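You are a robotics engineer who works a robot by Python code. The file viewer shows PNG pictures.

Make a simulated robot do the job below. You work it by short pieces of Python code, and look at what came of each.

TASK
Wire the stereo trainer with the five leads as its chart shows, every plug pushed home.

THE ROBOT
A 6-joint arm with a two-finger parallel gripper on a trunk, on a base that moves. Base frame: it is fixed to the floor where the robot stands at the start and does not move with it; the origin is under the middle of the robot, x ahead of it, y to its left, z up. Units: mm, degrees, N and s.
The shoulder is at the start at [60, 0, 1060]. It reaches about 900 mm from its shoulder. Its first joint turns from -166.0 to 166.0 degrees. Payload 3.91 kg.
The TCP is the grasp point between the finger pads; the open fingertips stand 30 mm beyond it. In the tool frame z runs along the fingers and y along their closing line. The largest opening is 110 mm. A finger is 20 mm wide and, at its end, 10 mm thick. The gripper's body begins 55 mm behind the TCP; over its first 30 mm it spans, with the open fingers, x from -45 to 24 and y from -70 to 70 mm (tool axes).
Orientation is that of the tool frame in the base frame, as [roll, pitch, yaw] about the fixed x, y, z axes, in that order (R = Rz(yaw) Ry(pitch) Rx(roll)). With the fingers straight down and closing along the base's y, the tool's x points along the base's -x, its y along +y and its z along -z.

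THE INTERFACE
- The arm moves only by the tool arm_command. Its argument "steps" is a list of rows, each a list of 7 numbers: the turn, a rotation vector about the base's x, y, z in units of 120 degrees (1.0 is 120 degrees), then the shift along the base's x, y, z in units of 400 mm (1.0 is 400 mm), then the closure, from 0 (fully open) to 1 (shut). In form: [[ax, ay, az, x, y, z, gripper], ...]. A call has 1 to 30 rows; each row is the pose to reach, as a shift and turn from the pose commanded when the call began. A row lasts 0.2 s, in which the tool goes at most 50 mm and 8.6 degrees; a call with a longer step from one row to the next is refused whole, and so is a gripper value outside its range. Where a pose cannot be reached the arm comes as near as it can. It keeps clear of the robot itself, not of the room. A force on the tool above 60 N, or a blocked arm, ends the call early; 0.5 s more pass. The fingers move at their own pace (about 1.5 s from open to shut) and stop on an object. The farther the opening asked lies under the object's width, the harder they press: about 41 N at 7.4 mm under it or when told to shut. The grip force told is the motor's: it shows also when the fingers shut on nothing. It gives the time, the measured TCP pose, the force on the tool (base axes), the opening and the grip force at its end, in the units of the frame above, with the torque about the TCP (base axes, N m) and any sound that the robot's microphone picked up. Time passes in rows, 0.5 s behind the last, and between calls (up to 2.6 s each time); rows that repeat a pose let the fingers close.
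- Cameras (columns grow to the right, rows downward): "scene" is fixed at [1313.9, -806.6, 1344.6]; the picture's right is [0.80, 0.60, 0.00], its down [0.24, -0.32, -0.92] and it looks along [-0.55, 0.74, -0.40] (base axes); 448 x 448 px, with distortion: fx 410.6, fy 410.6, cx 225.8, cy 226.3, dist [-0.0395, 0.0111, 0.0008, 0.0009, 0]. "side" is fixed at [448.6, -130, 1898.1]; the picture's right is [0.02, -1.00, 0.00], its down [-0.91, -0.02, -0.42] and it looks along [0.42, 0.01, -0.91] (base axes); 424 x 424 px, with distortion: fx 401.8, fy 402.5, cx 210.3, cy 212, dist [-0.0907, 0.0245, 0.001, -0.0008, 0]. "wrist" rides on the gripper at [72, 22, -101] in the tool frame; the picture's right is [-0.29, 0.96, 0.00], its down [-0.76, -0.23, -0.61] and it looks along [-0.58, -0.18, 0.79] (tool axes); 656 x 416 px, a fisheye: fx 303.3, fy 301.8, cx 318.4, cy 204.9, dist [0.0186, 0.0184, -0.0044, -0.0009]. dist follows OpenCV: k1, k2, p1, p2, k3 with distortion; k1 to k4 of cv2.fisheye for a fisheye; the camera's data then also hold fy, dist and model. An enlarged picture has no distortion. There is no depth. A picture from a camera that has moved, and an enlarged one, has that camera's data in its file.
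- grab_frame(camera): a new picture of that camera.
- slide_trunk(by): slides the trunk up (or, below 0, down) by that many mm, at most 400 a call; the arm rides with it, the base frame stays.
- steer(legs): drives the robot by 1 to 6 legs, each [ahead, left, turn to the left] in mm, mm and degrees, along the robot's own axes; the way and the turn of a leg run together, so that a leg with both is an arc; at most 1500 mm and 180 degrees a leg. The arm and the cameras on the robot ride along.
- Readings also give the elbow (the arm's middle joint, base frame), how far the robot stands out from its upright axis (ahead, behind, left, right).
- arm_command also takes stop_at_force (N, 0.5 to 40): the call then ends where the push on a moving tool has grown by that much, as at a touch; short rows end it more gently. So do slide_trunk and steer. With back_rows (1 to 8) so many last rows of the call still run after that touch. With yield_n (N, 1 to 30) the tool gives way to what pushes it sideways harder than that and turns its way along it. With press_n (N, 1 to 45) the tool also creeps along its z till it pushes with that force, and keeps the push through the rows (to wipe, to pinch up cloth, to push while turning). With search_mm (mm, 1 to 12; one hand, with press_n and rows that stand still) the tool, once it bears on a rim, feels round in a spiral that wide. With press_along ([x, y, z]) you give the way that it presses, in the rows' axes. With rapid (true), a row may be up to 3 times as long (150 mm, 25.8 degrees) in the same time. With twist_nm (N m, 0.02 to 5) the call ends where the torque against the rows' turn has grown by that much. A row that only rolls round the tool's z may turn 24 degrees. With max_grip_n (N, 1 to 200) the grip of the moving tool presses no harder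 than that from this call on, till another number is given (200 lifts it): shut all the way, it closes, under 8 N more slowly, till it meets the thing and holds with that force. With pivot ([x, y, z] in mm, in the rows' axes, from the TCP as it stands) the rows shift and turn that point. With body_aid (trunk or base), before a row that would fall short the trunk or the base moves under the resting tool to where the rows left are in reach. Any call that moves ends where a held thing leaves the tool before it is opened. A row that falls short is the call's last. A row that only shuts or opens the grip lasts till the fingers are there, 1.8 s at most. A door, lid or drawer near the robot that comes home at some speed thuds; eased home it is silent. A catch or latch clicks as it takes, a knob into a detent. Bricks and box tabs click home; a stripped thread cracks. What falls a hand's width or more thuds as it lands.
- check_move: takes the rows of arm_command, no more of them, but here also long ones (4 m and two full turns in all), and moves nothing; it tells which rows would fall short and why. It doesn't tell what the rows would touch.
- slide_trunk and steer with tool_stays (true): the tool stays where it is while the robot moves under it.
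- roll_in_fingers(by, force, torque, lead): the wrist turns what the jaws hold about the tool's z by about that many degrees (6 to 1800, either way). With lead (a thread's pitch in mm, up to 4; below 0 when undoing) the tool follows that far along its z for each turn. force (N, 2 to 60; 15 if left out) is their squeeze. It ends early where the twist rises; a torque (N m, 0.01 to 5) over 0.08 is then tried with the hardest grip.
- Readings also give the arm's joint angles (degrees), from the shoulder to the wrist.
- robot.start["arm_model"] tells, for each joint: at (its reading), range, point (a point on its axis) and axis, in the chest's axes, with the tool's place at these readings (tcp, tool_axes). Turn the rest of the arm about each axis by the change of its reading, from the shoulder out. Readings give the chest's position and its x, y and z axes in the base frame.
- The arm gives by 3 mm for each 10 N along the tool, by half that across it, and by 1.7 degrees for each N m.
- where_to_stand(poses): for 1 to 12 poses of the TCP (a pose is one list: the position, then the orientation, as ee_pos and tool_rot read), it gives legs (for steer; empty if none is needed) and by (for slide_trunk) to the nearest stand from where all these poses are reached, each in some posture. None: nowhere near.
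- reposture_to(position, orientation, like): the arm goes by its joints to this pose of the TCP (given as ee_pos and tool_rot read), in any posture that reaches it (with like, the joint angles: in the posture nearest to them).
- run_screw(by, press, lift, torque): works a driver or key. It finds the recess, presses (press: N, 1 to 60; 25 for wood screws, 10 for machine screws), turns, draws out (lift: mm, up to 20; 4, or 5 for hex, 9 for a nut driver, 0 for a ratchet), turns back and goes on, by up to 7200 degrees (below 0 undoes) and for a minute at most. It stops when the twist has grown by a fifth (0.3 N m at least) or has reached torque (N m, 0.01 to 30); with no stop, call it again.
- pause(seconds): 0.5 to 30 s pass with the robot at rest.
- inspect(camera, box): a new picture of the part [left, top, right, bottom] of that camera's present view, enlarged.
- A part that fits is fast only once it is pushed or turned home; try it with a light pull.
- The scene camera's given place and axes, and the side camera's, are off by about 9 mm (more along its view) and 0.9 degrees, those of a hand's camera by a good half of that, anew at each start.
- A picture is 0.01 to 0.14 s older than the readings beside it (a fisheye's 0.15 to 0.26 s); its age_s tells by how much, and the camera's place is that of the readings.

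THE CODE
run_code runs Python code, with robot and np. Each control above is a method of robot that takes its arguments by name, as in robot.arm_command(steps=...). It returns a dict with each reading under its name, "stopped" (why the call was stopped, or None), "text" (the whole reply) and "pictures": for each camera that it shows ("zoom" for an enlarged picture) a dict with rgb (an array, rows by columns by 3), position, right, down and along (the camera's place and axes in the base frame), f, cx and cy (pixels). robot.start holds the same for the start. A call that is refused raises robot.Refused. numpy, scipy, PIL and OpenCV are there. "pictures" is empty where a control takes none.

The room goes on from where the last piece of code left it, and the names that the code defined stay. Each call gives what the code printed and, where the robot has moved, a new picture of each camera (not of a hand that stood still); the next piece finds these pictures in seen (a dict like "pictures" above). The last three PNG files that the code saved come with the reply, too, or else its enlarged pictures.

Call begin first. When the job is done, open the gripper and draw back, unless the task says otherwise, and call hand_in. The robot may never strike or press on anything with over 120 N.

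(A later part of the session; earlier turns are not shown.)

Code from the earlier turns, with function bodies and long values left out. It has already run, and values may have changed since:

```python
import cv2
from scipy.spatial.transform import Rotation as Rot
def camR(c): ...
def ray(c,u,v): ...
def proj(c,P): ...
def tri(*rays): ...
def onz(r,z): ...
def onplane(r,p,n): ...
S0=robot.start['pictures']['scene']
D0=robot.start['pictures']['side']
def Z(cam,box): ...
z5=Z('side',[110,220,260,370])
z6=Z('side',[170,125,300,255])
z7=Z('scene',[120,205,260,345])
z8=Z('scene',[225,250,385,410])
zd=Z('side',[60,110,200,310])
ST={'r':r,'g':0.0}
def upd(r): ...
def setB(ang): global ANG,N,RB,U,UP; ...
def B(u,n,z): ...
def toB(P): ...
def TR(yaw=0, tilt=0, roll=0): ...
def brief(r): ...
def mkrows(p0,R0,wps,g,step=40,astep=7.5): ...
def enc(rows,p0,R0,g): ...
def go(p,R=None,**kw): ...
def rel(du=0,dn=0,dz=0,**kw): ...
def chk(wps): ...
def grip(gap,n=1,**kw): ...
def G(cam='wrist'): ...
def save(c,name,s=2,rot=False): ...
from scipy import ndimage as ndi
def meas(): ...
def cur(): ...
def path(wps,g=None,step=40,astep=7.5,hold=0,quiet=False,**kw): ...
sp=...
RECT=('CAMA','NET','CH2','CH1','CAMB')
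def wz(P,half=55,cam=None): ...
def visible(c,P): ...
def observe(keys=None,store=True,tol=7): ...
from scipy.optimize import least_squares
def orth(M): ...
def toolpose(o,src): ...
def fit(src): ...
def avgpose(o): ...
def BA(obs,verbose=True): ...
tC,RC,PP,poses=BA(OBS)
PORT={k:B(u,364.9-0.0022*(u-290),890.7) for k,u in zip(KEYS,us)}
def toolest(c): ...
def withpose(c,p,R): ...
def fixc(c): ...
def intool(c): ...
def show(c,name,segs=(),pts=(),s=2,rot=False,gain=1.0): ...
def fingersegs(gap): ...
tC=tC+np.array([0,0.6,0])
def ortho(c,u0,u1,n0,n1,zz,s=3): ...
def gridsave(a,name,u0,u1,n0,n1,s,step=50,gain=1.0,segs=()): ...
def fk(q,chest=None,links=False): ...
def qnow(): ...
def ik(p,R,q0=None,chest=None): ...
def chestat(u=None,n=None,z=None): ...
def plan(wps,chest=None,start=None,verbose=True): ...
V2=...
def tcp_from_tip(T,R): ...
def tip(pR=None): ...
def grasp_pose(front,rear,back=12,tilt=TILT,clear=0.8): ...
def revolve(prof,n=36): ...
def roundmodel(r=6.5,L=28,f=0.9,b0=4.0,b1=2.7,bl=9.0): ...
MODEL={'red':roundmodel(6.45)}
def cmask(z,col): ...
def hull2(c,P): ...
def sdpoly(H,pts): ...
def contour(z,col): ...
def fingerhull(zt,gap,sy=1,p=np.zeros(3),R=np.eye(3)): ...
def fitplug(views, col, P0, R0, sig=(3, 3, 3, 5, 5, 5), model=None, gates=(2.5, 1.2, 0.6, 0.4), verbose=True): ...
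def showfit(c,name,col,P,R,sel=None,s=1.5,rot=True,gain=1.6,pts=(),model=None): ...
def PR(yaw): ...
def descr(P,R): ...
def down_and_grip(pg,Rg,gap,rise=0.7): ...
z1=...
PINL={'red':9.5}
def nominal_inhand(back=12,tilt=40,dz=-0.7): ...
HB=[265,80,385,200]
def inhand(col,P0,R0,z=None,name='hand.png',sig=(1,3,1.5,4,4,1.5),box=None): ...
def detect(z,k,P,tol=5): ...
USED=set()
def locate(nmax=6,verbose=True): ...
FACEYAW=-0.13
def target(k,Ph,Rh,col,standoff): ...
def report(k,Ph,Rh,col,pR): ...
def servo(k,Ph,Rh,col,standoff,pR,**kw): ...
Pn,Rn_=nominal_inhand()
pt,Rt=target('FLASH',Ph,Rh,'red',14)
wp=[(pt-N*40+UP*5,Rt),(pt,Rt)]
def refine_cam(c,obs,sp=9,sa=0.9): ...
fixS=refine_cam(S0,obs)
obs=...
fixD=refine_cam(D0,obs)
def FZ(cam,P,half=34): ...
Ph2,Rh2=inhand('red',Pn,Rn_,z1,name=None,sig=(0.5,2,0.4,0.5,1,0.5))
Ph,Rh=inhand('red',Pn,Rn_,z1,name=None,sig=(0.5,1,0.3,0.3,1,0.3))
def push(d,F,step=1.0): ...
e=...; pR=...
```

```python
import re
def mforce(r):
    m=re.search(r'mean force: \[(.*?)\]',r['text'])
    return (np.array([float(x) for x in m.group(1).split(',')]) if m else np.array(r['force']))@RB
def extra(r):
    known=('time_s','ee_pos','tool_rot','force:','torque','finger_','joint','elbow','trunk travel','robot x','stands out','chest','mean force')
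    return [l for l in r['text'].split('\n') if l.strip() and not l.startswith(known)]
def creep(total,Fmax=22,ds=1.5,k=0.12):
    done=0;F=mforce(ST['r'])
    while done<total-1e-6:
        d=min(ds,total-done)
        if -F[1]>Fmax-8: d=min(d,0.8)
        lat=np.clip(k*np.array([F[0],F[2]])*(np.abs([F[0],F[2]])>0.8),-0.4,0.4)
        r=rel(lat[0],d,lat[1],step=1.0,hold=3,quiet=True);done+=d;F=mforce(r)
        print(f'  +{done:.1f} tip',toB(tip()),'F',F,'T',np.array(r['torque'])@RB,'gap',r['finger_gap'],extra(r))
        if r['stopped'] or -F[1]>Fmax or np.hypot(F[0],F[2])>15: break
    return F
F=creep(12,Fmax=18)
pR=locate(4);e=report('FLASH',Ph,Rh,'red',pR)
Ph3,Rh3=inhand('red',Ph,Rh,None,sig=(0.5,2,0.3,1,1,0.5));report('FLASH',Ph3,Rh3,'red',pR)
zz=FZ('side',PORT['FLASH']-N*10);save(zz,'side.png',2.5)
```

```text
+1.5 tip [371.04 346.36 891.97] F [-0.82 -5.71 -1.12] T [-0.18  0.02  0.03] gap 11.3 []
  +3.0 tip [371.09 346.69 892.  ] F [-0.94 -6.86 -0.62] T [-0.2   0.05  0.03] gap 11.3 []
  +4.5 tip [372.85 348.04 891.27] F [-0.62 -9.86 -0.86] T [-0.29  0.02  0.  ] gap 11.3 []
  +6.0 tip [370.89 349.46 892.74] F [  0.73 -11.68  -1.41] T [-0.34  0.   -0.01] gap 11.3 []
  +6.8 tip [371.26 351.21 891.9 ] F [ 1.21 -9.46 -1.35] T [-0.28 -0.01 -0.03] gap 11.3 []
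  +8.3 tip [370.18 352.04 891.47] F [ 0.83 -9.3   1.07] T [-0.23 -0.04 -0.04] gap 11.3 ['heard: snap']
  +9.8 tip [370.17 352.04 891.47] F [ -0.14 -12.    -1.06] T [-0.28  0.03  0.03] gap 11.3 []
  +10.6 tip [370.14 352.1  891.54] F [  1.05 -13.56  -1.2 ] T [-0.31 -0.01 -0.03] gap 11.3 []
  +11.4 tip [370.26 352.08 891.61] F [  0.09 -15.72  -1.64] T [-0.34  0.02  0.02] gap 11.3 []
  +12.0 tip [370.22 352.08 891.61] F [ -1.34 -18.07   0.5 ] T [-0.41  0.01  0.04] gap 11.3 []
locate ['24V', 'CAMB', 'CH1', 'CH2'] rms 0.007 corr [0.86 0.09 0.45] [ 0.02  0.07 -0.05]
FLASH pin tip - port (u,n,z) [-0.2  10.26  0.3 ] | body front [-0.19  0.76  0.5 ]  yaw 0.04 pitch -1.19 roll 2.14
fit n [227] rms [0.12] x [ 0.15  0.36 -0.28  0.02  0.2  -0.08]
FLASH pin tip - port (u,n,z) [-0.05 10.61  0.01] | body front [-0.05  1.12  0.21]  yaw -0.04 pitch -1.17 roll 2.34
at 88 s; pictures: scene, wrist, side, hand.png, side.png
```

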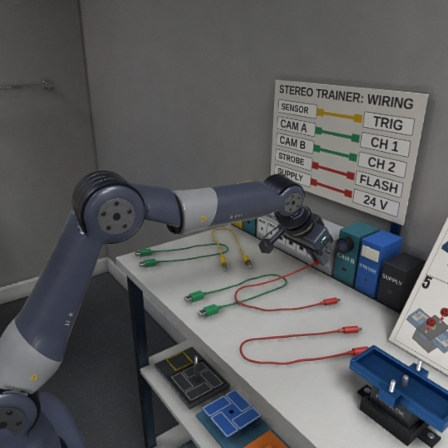

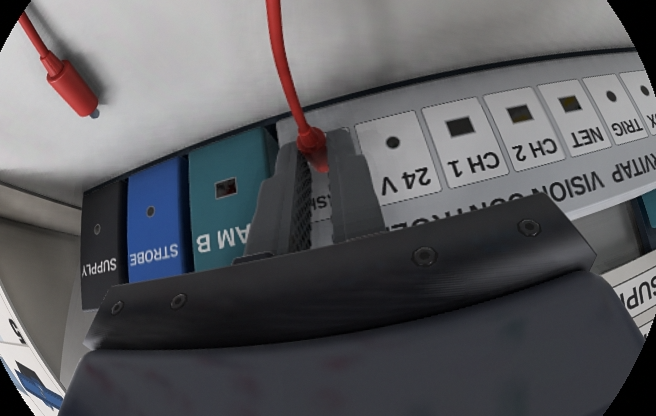

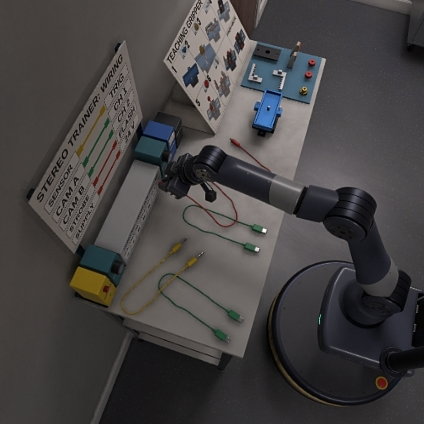

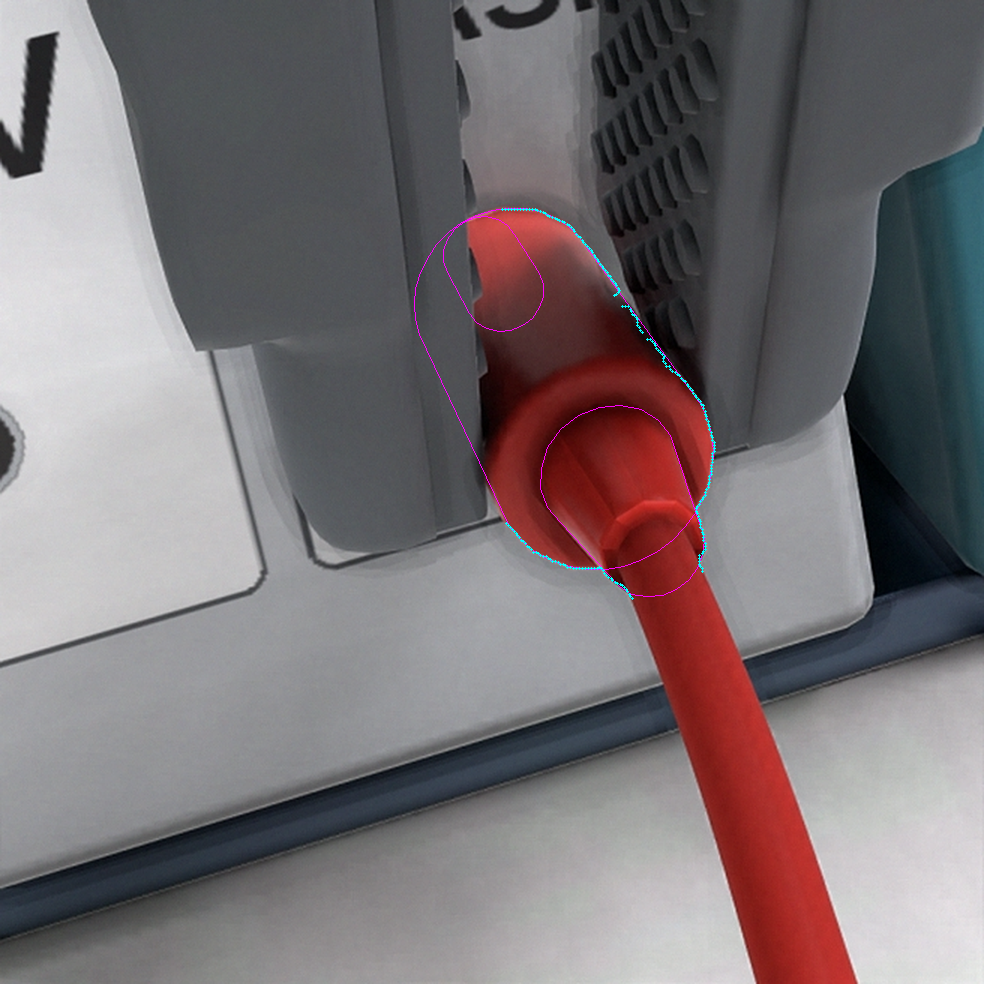

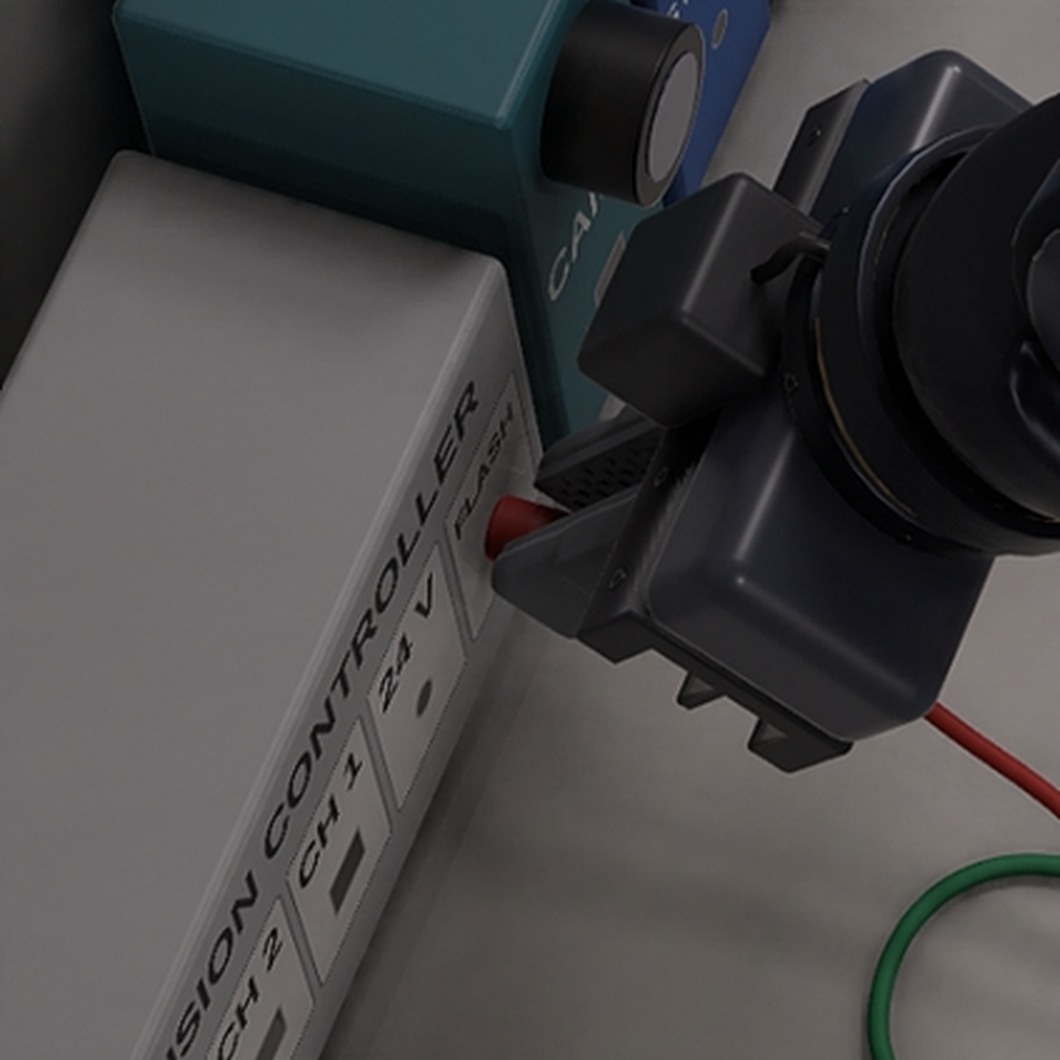

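```python
def release(gap):
    for i in range(4):
        F=mforce(ST['r'])
        if abs(F[1])<2.0 and np.hypot(F[0],F[2])<3: break
        rel(0.12*F[0],0.28*F[1],0.12*F[2],step=2,hold=3,quiet=True);print('  unload',mforce(ST['r']))
    grip(gap,3)
    p,R=cur()
    path([(p+UP*14-N*5,R),(p+UP*45-N*30,R)],step=10,hold=1,stop_at_force=6)
release(21);USED.add('FLASH')
def topview(u,n,h=130,tilt=12,yaw=0,box=None,s=4,zz=856.5,gap=110):
    wp=[(B(u,n,850+h),TR(yaw,tilt))]
    if not plan(wp,verbose=False): print('NOT REACHED');return
    path(wp,g=1-gap/110,hold=3,quiet=True);c=fixc(G())
    b=box or (u-150,u+150,n-110,n+100)
    gridsave(ortho(c,*b,zz,s),'o.png',*b,s,20)
    return c
c=topview(480,240,box=(320,640,130,380))
```

```text
unload [ 0.06 -6.94  0.35]
  unload [0.14 0.62 1.16]
t 91.2 tcpB [369.96 334.86 915.1 ] rpy [-179.9, 38.1, -107.7] F_B [ 0.3  -0.95 -0.7 ] T_B [-0.03 -0.01  0.01] gap 21.3 gf 0.1 J [7.2, 39.2, 0.0, 52.9, 5.5, 50.1, -9.0] stopped: None
   >> mean force: [0.0, 0.33, 0.52]
t 93.8 tcpB [369.3  303.34 959.8 ] rpy [-179.9, 38.1, -107.8] F_B [ 0.72 -0.62  0.3 ] T_B [-0.02  0.   -0.01] gap 21.3 gf 0.1 J [7.6, 33.1, 0.0, 54.7, 5.5, 54.5, -8.9] stopped: None
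worst 0.0 min|pitch| 76 limit margin 18
at 95 s; pictures: scene, wrist, side, o.png
```

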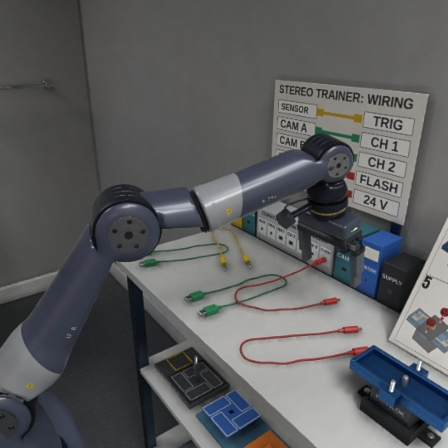

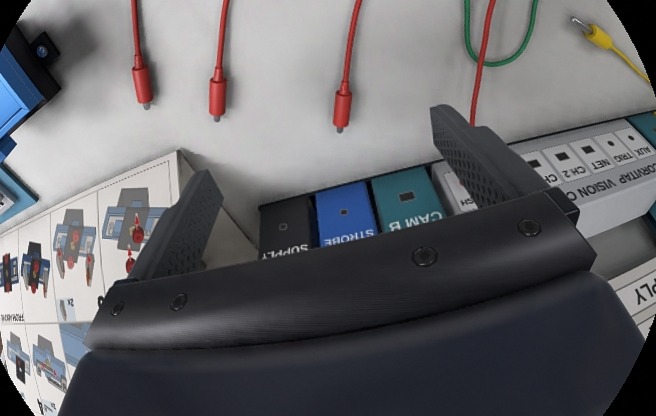

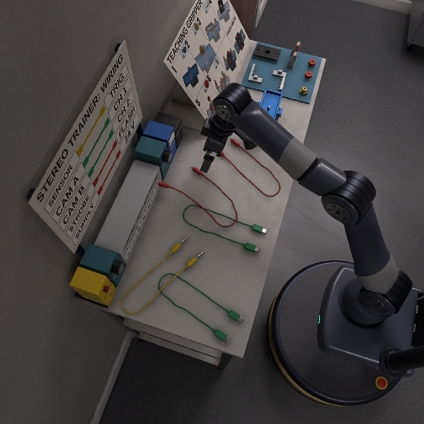

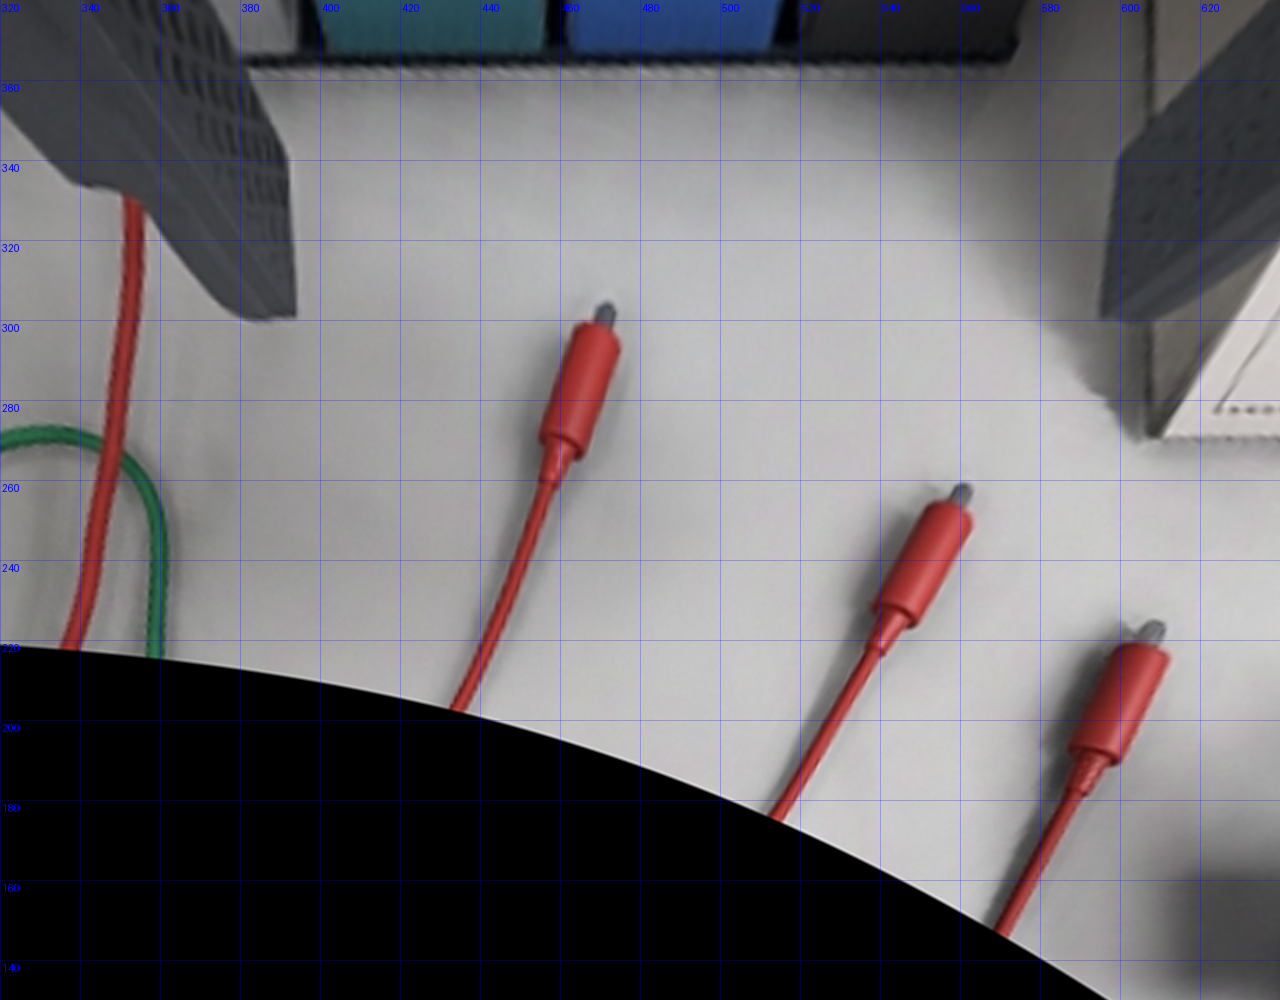

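```python
AXZ={'red':856.45}
def onTable(col,front,rear,c=None,name='fit.png',half=40,sig=(3,3,0.3,0.5,1,5)):
    c=c or fixc(G());f=np.array(front,float);d=f-np.array(rear,float)
    P0=B(*f,AXZ[col]);R0=PR(np.degrees(np.arctan2(-d[0],d[1])))
    z=withpose(wz(P0-R0[:,1]*12,half,c),*c['tool'])
    P,R,sel=fitplug([(z,contour(z,col))],col,P0,R0,sig=sig);print(descr(P,R))
    if name: showfit(z,name,col,P,R,sel[0],s=1)
    return P,R
def pick(col,P,R,gap=24,back=12,tilt=40,via=(),lift=35):
    f=toB(P)[:2];d=(R[:,1]@RB)[:2]
    pg,Rg,yaw=grasp_pose(f,f-d,back,tilt)
    wp=list(via)+[(pg+UP*70,Rg),(pg+UP*22,Rg)]
    if not plan(wp+[(pg,Rg)]): print('NOT REACHED');return
    r=path(wp,g=1-gap/110,hold=3,quiet=True)
    if extra(r): print(extra(r));return
    P,R=onTable(col,f,f-d,half=55,name='pre.png',sig=(2,1,0.5,1,1,3))
    f=toB(P)[:2];d=(R[:,1]@RB)[:2]
    pg,Rg,yaw=grasp_pose(f,f-d,back,tilt)
    # correct the command by what the last reading showed
    if not down_and_grip(pg,Rg,gap): return
    pm,Rm=toolest(G())
    Pn,Rn_=nominal_inhand(back,tilt)
    rel(dz=lift,step=12,hold=2)
    return inhand(col,Pn,Rn_,sig=(0.5,1,0.3,0.3,1,0.3))
P,R=onTable('red',(469,296),(460.5,268.5),c)
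res=pick('red',P,R)
```

```text
fit n [474] rms [0.07] x [ 0.13 -0.79  1.29  1.56 -0.02 -1.83]
front [468.89 295.21 857.74] yaw -19.01 pitch 1.56 roll 0.01
  q [14. 29. 64. -4. 48.  7.] err 0.0
  q [14. 30. 70. -5. 40.  8.] err 0.0
  q [14. 31. 72. -5. 37.  8.] err 0.0
worst 0.0 min|pitch| 37 limit margin 44
fit n [421] rms [0.07] x [-0.73 -0.97  0.42  0.9   0.17  0.34]
front [467.88 294.53 856.87] yaw -18.66 pitch 0.90 roll 0.16
t 100.9 tcpB [458.17 264.83 879.8 ] rpy [180.0, 40.3, -125.5] F_B [ 0.78 -0.49  0.8 ] T_B [-0.01  0.03 -0.02] gap 24.4 gf 0.1 J [13.9, 31.2, 0.0, 72.5, -4.3, 36.3, 6.6] stopped: stopped in row 9: the force on the tool changed by as much as was asked; the commanded pose now lies on the row's line, as far along as the tool got
   >> stopped in row 9: the force on the tool changed by as much as was asked; the commanded pose now lies on the row's line, as far along as the tool got
low corner [461.85 276.02 850.45]
t 102.8 tcpB [459.84 264.2  879.8 ] rpy [179.5, 40.3, -125.8] F_B [ 0.65 -0.74  0.1 ] T_B [0.02 0.04 0.01] gap 11.3 gf 41.1 J [14.2, 31.1, 0.0, 72.5, -3.6, 36.2, 6.0] stopped: None
   >> mean force: [-0.02, 0.08, 0.09]
t 103.9 tcpB [458.2  264.73 914.4 ] rpy [179.4, 40.3, -125.8] F_B [0.65 0.94 0.3 ] T_B [ 0.    0.02 -0.02] gap 11.3 gf 40.4 J [14.1, 29.6, 0.0, 68.5, -3.2, 41.7, 5.7] stopped: None
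   >> mean force: [-0.18, -0.35, -0.21]
fit n [206] rms [0.14] x [-0.11  1.16 -0.46  0.96  0.31  0.39]
at 104 s; pictures: scene, wrist, side, fit.png, pre.png, hand.png
```

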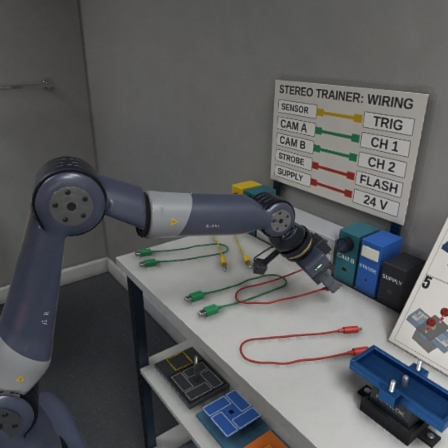

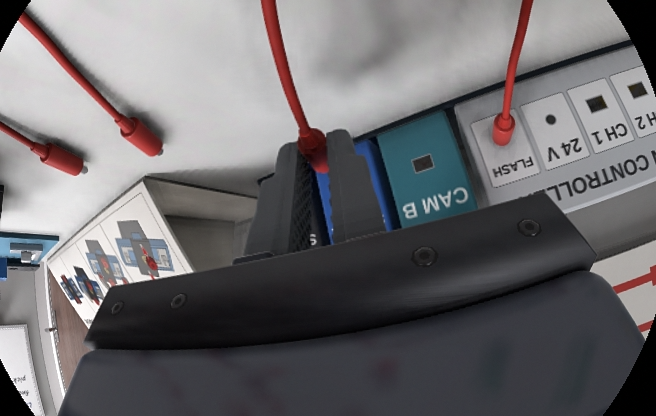

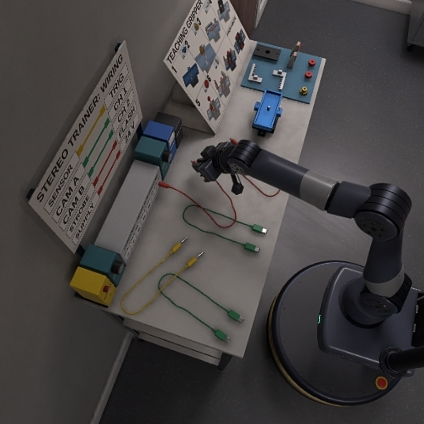

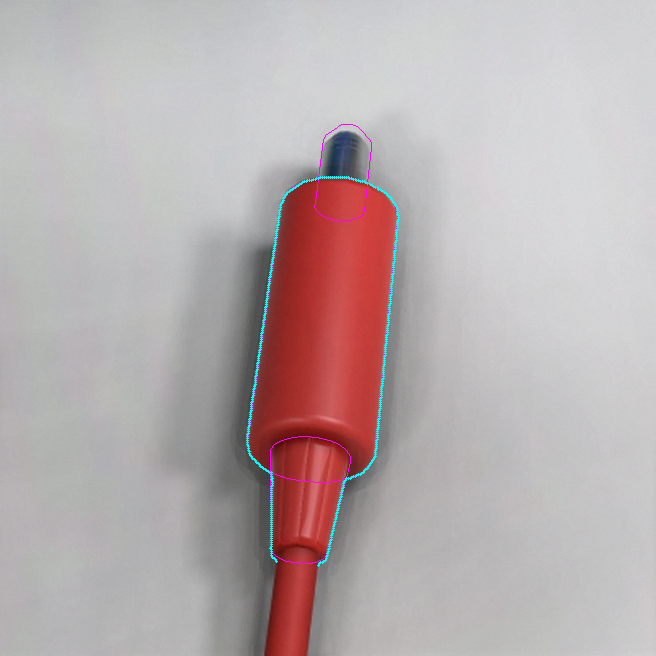

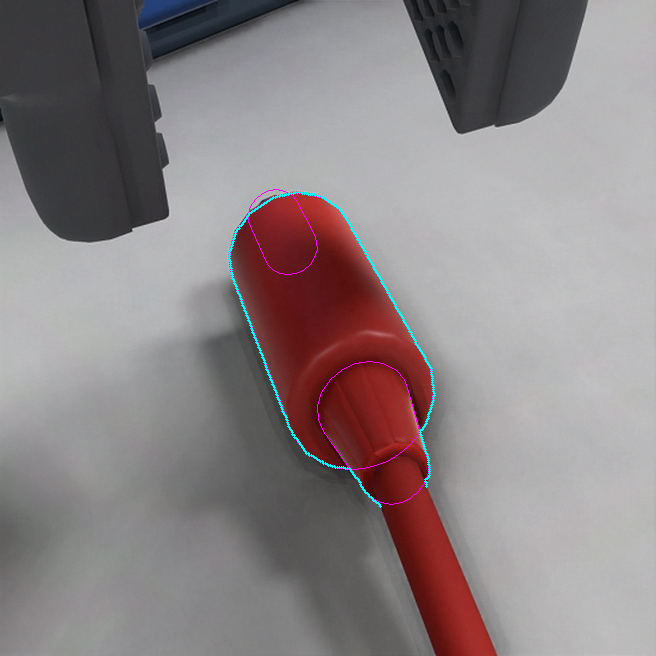

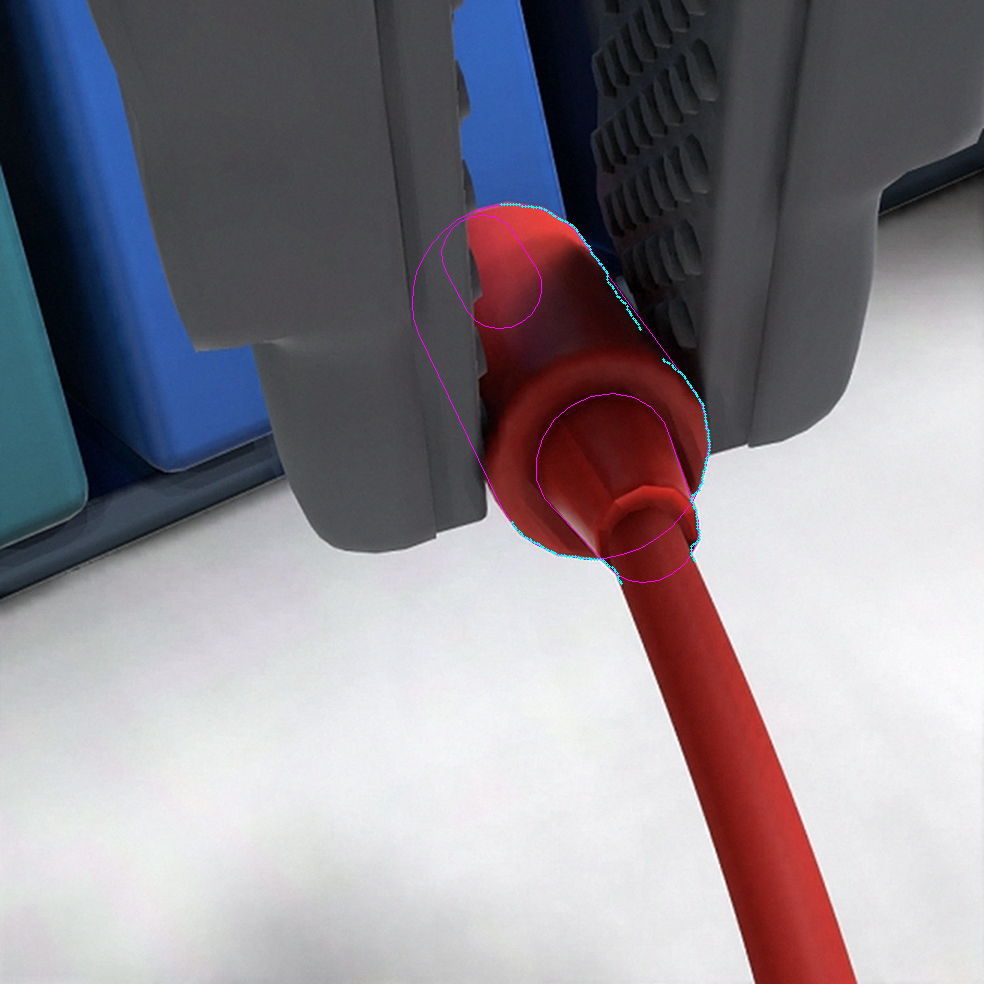

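```python
def approach(k,col,Ph,Rh,via=(),so=12,direct=False):
    pt,Rt=target(k,Ph,Rh,col,so)
    wp=list(via)+([] if direct else [(pt-N*15+UP*3,Rt)])+[(pt,Rt)]
    if not plan(wp): print('NOT REACHED');return
    r=path(wp,step=20,astep=5,hold=3)
    if r['stopped']: return
    pR=locate(5);report(k,Ph,Rh,col,pR);return pR
def align(k,col,Ph,Rh,pR,tol=0.45):
    for i in range(4):
        r=servo(k,Ph,Rh,col,3.5,pR,step=3,hold=3,quiet=True,**({'stop_at_force':4} if i==0 else {}))
        if r['stopped']: return None
        pR=locate(4,verbose=False);e=report(k,Ph,Rh,col,pR)
        if np.hypot(e[0],e[2])<tol: break
    return pR
def insert(k,col,Ph,Rh,pR,Fmax=20):
    e=report(k,Ph,Rh,col,pR)
    r=rel(-0.5*e[0],-e[1]+3.5,-0.5*e[2],step=1,stop_at_force=7,hold=3,quiet=True);print('F',mforce(r),extra(r))
    if r['stopped']: return False
    snap=False;done=0;F=mforce(r);L=PINL[col]-3.5
    while done<L+12:
        d=(3 if done<L-4 else 1.5) if -F[1]<Fmax-6 else 1.0
        lat=np.clip(0.12*np.array([F[0],F[2]])*(np.abs([F[0],F[2]])>1.0),-0.5,0.5)
        r=rel(lat[0],d,lat[1],step=1.0,hold=3,quiet=True);done+=d;F=mforce(r)
        print(f'  +{done:.1f} tip',toB(tip()),'F',F,'gap',r['finger_gap'],extra(r));snap|='snap' in r['text'] or 'click' in r['text']
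        if r['stopped'] or -F[1]>(Fmax if not snap else min(Fmax,17)) or np.hypot(F[0],F[2])>12: break
    pR=locate(4,verbose=False);report(k,Ph,Rh,col,pR)
    return snap
Ph,Rh=res
pR=approach('STROBE','red',Ph,Rh)
pR=align('STROBE','red',Ph,Rh,pR)
ok=insert('STROBE','red',Ph,Rh,pR);print('snap',ok)
save(FZ('side',PORT['STROBE']-N*10),'side.png',2);save(FZ('scene',PORT['STROBE']+UP*30,45),'scene.png',2)
```

```text
q [ 20.  37.  56.  16.  51. -26.] err 0.0
  q [ 20.  39.  53.  16.  51. -25.] err 0.0
worst 0.0 min|pitch| 51 limit margin 51
t 105.6 tcpB [485.24 310.76 913.3 ] rpy [179.6, 39.1, -108.1] F_B [-0.1  -0.35  0.3 ] T_B [ 0.   -0.04  0.02] gap 11.3 gf 41.2 J [19.7, 39.5, 0.0, 53.1, 15.8, 51.0, -25.2] stopped: None
   >> mean force: [0.22, -0.13, -0.01]
locate ['CAMB', 'SUPPLY', '24V', 'CH1'] rms 0.021 corr [ 0.47 -1.22  0.7 ] [ 0.02  0.06 -0.03]
STROBE pin tip - port (u,n,z) [ -0.26 -12.15  -1.33] | body front [ -0.29 -21.65  -1.34]  yaw -0.16 pitch 0.09 roll 0.63
STROBE pin tip - port (u,n,z) [-0.58 -3.03  0.75] | body front [ -0.6  -12.53   0.8 ]  yaw -0.13 pitch -0.31 roll 0.23
STROBE pin tip - port (u,n,z) [ 0.65 -4.22  0.43] | body front [  0.62 -13.72   0.37]  yaw -0.18 pitch 0.36 roll 0.37
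STROBE pin tip - port (u,n,z) [ 0.48 -3.33 -0.27] | body front [  0.45 -12.83  -0.22]  yaw -0.17 pitch -0.32 roll 0.21
STROBE pin tip - port (u,n,z) [-0.04 -3.13  0.7 ] | body front [ -0.07 -12.63   0.65]  yaw -0.19 pitch 0.26 roll 0.36
STROBE pin tip - port (u,n,z) [-0.04 -3.13  0.7 ] | body front [ -0.07 -12.63   0.65]  yaw -0.19 pitch 0.26 roll 0.36
F [ 0.05 -1.74 -1.12] []
  +3.0 tip [486.46 346.19 890.79] F [ 0.31 -5.49 -0.85] gap 11.3 []
  +4.5 tip [485.14 345.9  890.89] F [-0.18 -5.98 -0.7 ] gap 11.3 []
  +6.0 tip [484.81 347.71 890.79] F [ 0.44 -9.09 -0.7 ] gap 11.3 []
  +7.5 tip [485.56 348.03 890.92] F [ -1.03 -10.75  -1.12] gap 11.3 []
  +9.0 tip [485.73 350.3  891.02] F [-1.67 -9.14 -0.83] gap 11.3 []
  +10.5 tip [485.87 351.37 891.42] F [-0.98 -8.87 -0.66] gap 11.3 ['heard: snap']
  +12.0 tip [486.07 352.51 890.42] F [ -1.08 -11.03  -1.16] gap 11.3 []
  +13.5 tip [486.18 352.52 890.46] F [ -0.48 -15.64  -1.44] gap 11.3 []
  +14.5 tip [486.3  352.52 890.46] F [ -0.62 -19.29  -1.8 ] gap 11.3 []
STROBE pin tip - port (u,n,z) [-0.07 10.98 -0.57] | body front [-0.09  1.49 -0.42]  yaw -0.11 pitch -0.93 roll 0.44
snap True
at 122 s; pictures: scene, wrist, side, side.png, scene.png
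```

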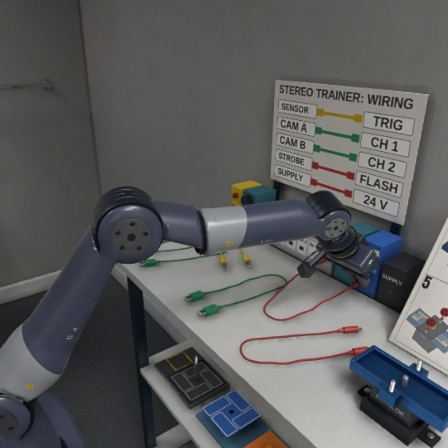

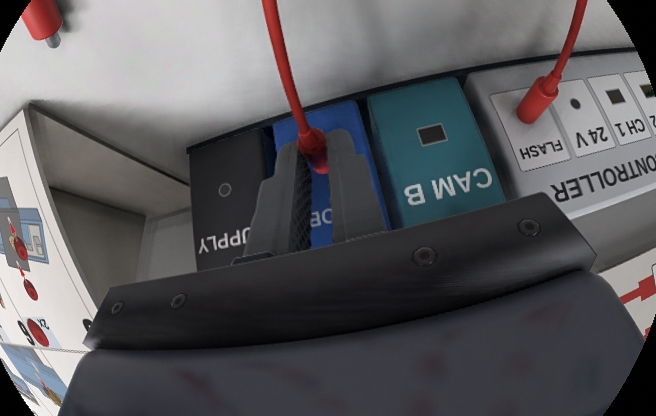

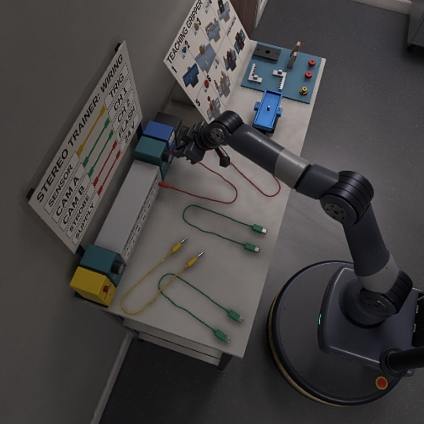

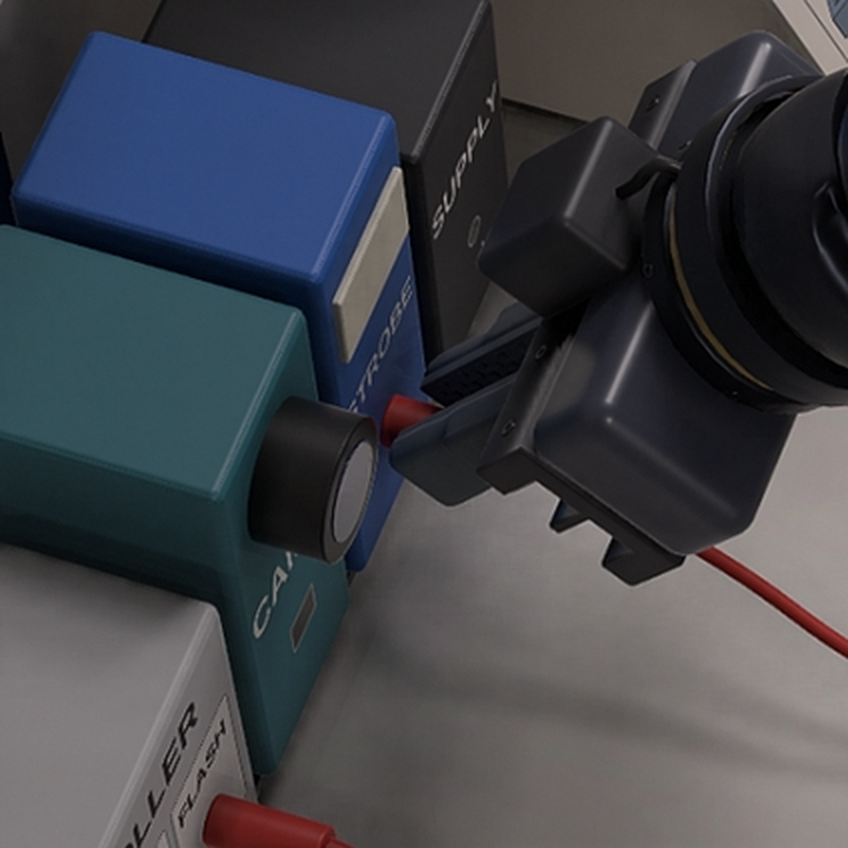

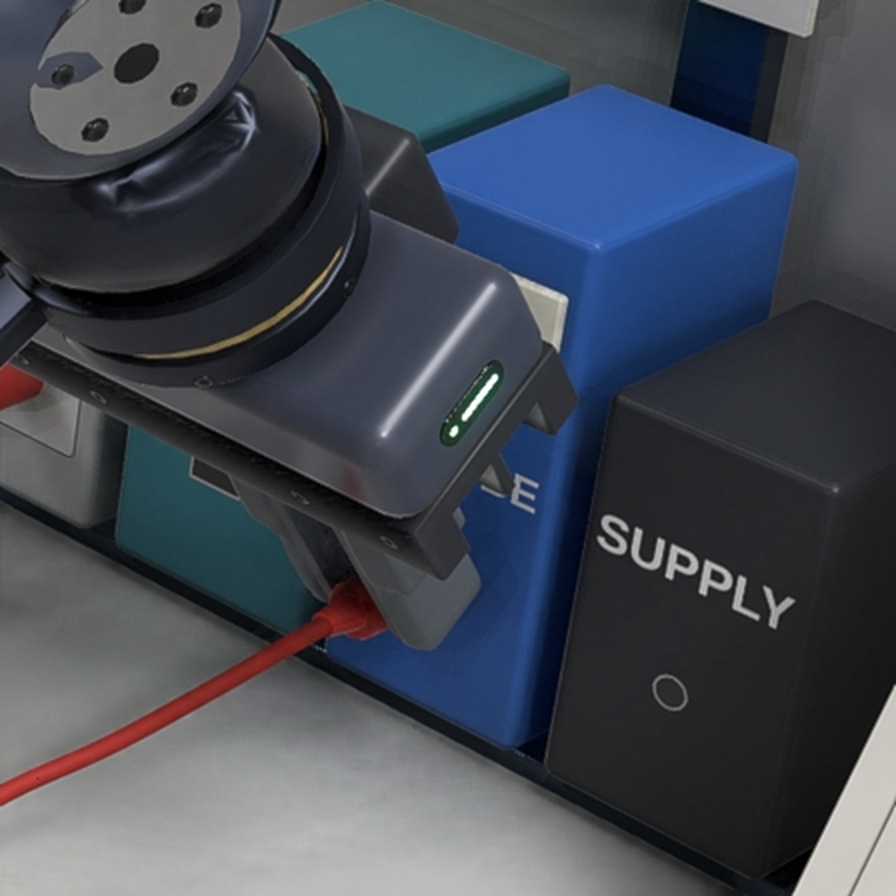

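```python
cA=fixc(G())
release(21);USED.add('STROBE')
cB=fixc(G())
ct=intool(cB)
for p in [(84,345),(101,292),(549,193),(596,255)]:
    print(p,[onplane(ray(ct,*p),[x,0,0],np.array([1.,0,0])) for x in (20,24)])
zS=FZ('scene',B(620,290,900),60);zD=FZ('side',B(610,330,980),70)
show(zS,'a.png',s=2);show(zD,'b.png',s=2);show(cA,'c.png',s=2)
```

```text
unload [ 1.17 -8.06  0.67]
  unload [2.2  1.11 1.15]
t 125.6 tcpB [484.15 332.1  913.5 ] rpy [179.9, 39.0, -107.7] F_B [-0.07 -0.13  0.5 ] T_B [ 0.02 -0.    0.01] gap 21.3 gf 0.1 J [18.9, 43.3, 0.0, 46.7, 14.8, 53.3, -23.7] stopped: None
   >> mean force: [0.8, 0.18, 0.37]
t 128.3 tcpB [485.52 302.46 958.5 ] rpy [179.8, 39.1, -107.7] F_B [ 0.14  0.88 -1.6 ] T_B [-0.02  0.03 -0.02] gap 21.3 gf 0.1 J [20.1, 37.6, 0.0, 48.4, 14.9, 57.6, -23.8] stopped: None
(84, 345) [array([ 20.  , -60.87, -72.71]), array([ 24.  , -53.96, -74.96])]
(101, 292) [array([ 20.  , -65.59, -53.51]), array([ 24.  , -58.27, -57.44])]
(549, 193) [array([ 20.  ,  59.43, -52.64]), array([ 24.  ,  55.82, -56.64])]
(596, 255) [array([ 20.  ,  58.43, -72.11]), array([ 24.  ,  54.91, -74.41])]
at 128 s; pictures: scene, wrist, side, a.png, b.png, c.png
```

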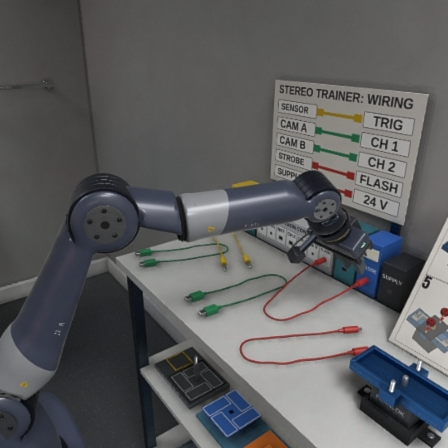

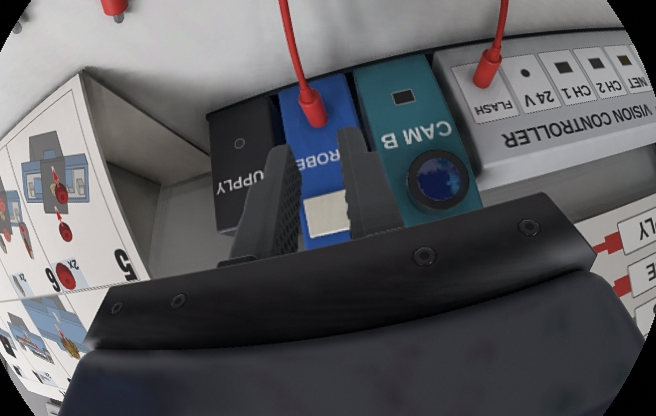

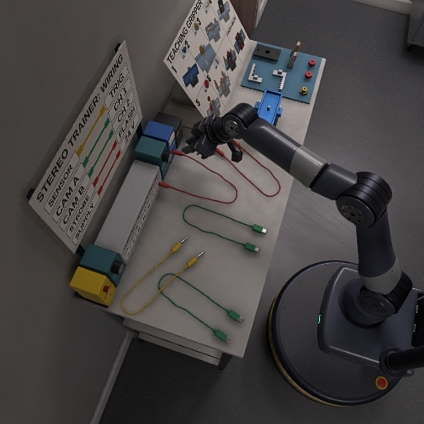

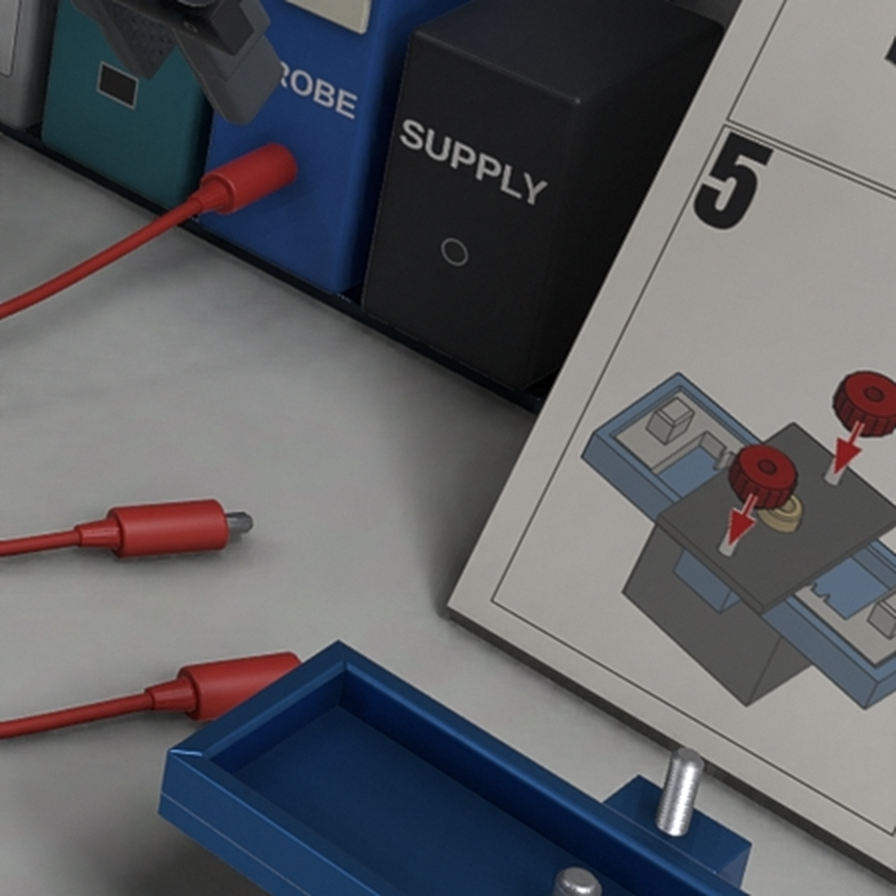

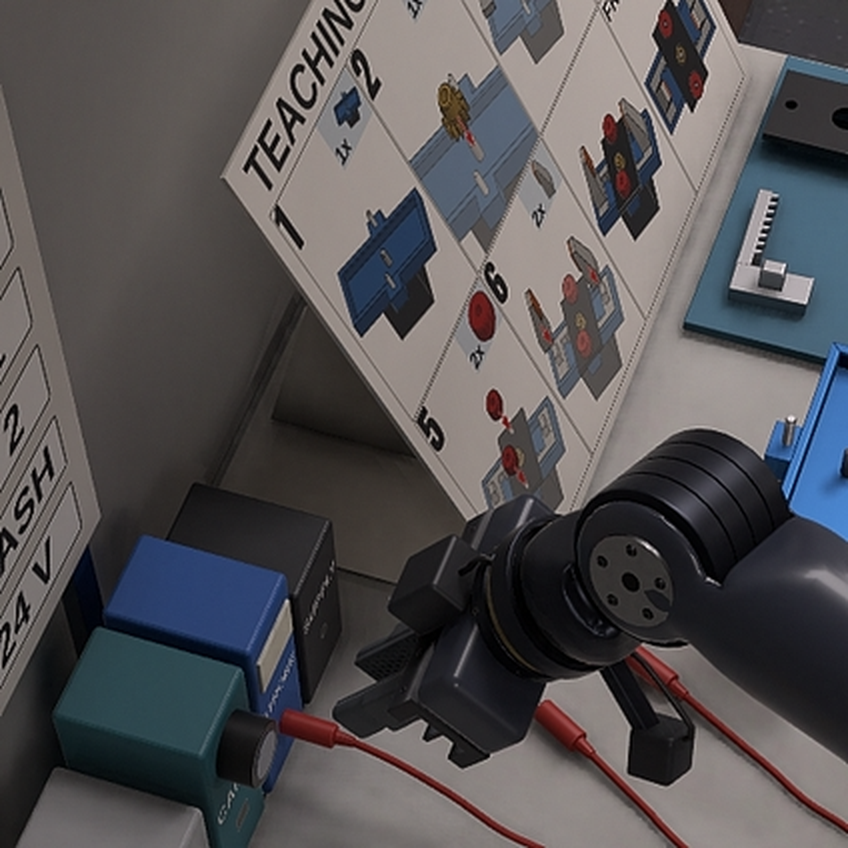

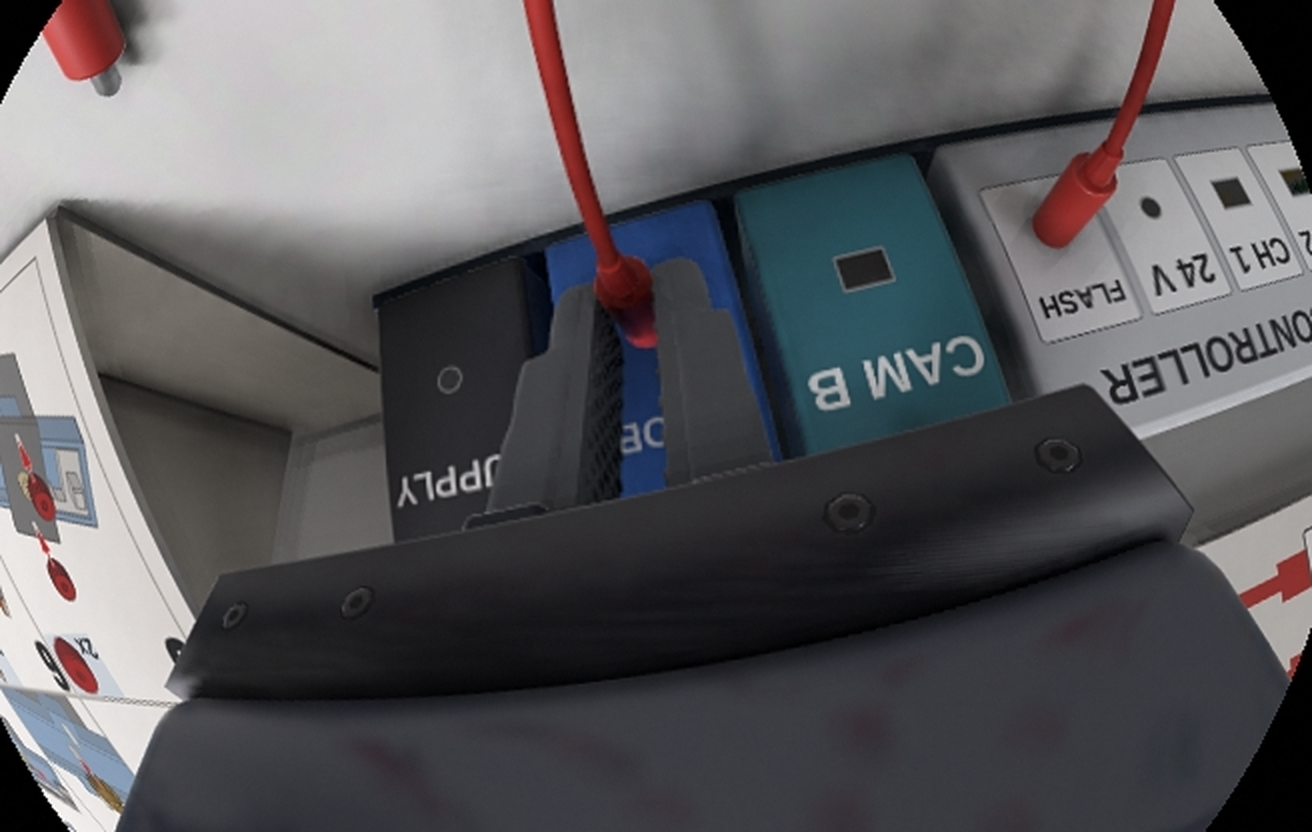

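```python
def pr(n,*r): P,e=tri(*r);print(n,toB(P),e)
pr('poster foot',ray(cA,25,106),ray(cB,80,70),ray(zS,224,303))
pr('poster top',ray(zD,111,88),ray(fixS(S0),*proj(fixS(S0),B(606,400,1150))[0]))
for c,p in[(zD,(111,88)),(zD,(230,256)),(cB,(150,280)),(cB,(115,165)),(zS,(362,0)),(zS,(300,135))]:
    print(toB(onplane(ray(c,*p),B(606,0,0),U)))
pr('poster 5-corner',ray(cB,136,287),ray(zS,363,63),ray(zD,207,208))
pr('lens B',ray(cB,441,180),ray(zD,133,377))
print('tray corners',[toB(onz(ray(zS,*p),zz)) for p in[(170,320),(83,375)] for zz in (900,910,920)])
print([toB(onz(ray(V2,*proj(V2,B(u,n,857))[0]),zz)) for u,n in[(692,196),(694,123)] for zz in(900,910,920)])
```

```text
poster foot [608.55 271.48 853.92] [0.78, 0.76, 0.78]
poster top [ 594.84  414.09 1140.59] [7.22, 7.22]
[ 606.    418.82 1118.91]
[606.   311.18 932.21]
[606.   334.29 976.63]
[606.   307.   907.77]
[ 606.    349.44 1000.02]
[606.   317.19 934.44]
poster 5-corner [620.17 336.75 977.73] [2.24, 2.57, 2.39]
lens B [427.9  345.62 955.68] [0.09, 0.09]
tray corners [array([630.12, 184.03, 900.  ]), array([636.61, 172.02, 910.  ]), array([643.1 , 160.02, 920.  ]), array([629.9 , 123.25, 900.  ]), array([636.39, 112.64, 910.  ]), array([642.89, 102.04, 920.  ])]
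[array([658.47, 173.86, 900.  ]), array([650.67, 168.71, 910.  ]), array([642.87, 163.56, 920.  ]), array([660.18, 111.5 , 900.  ]), array([652.31, 108.82, 910.  ]), array([644.44, 106.15, 920.  ])]
at 128 s; pictures: none, as the robot has not moved
```

```python
def overview(name='ov.png',cam='side',zz=853):
    z=fixD(Z('side',[95,120,305,370])) if cam=='side' else fixS(Z('scene',[110,190,400,420]))
    gridsave(ortho(z,-20,680,-30,380,zz,2),name,-20,680,-30,380,2,50,gain=1.5);return z
go(B(420,200,1020),TR(0,25),hold=1)
r=upd(robot.slide_trunk(by=220,tool_stays=True)); brief(r); ST['cmd']=meas()
wp=[(B(420,100,1080),TR(45,5)),(B(450,60,1080),TR(90,0))]
if plan(wp): path(wp,hold=2)
overview()
for a in [(B(328,273,882),TR(90,0)),(B(320,200,1180),TR(90,0)),(B(320,220,1180),TR(-90,0)),(B(320,15,882),TR(-90,0))]:
    print(ik(*a,q0=np.array([0,30,70,0,80,0.])))
```

```text
t 129.7 tcpB [ 419.57  200.12 1021.5 ] rpy [179.8, 25.1, -107.5] F_B [ 0.66 -0.42 -0.1 ] T_B [-0.01 -0.    0.03] gap 21.3 gf 0.1 J [15.0, 24.7, 0.0, 52.2, 6.6, 78.9, -15.0] stopped: None
t 133.5 tcpB [ 420.48  199.57 1019.3 ] rpy [179.8, 24.9, -107.5] F_B [-0.31 -1.35 -0.7 ] T_B [0.01 0.   0.03] gap 21.3 gf 0.0 J [15.1, 31.0, 0.0, 81.9, 9.6, 43.4, -20.7] stopped: None
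  q [ 18.  23.  79.   5.  76. -64.] err 0.0
  q [  21.   20.   83.    0.   77. -111.] err 0.0
worst 0.0 min|pitch| 55 limit margin 38
t 136.7 tcpB [ 449.09   61.95 1081.7 ] rpy [-179.9, -0.2, -17.3] F_B [0.32 0.31 0.1 ] T_B [ 0.    0.02 -0.01] gap 21.3 gf 0.0 J [20.8, 20.0, 0.0, 82.5, 0.0, 77.2, -110.9] stopped: None
   >> mean force: [0.19, -0.19, -0.48]
(array([  2.52,  60.73,  51.42,   0.01,  67.84, -92.72]), np.float64(3.623910550467434e-05))
(array([  2.03,  36.84,  41.52,   0.01, 101.62, -92.23]), np.float64(3.83228598888729e-05))
(array([  1.95,  41.03,  34.75,   0.01, 104.2 ,  87.85]), np.float64(4.3957420627161885e-05))
(array([  3.23,  30.14, 110.93,   0.01,  38.92,  86.57]), np.float64(5.9627278213684746e-05))
at 137 s; pictures: scene, wrist, side, ov.png
```

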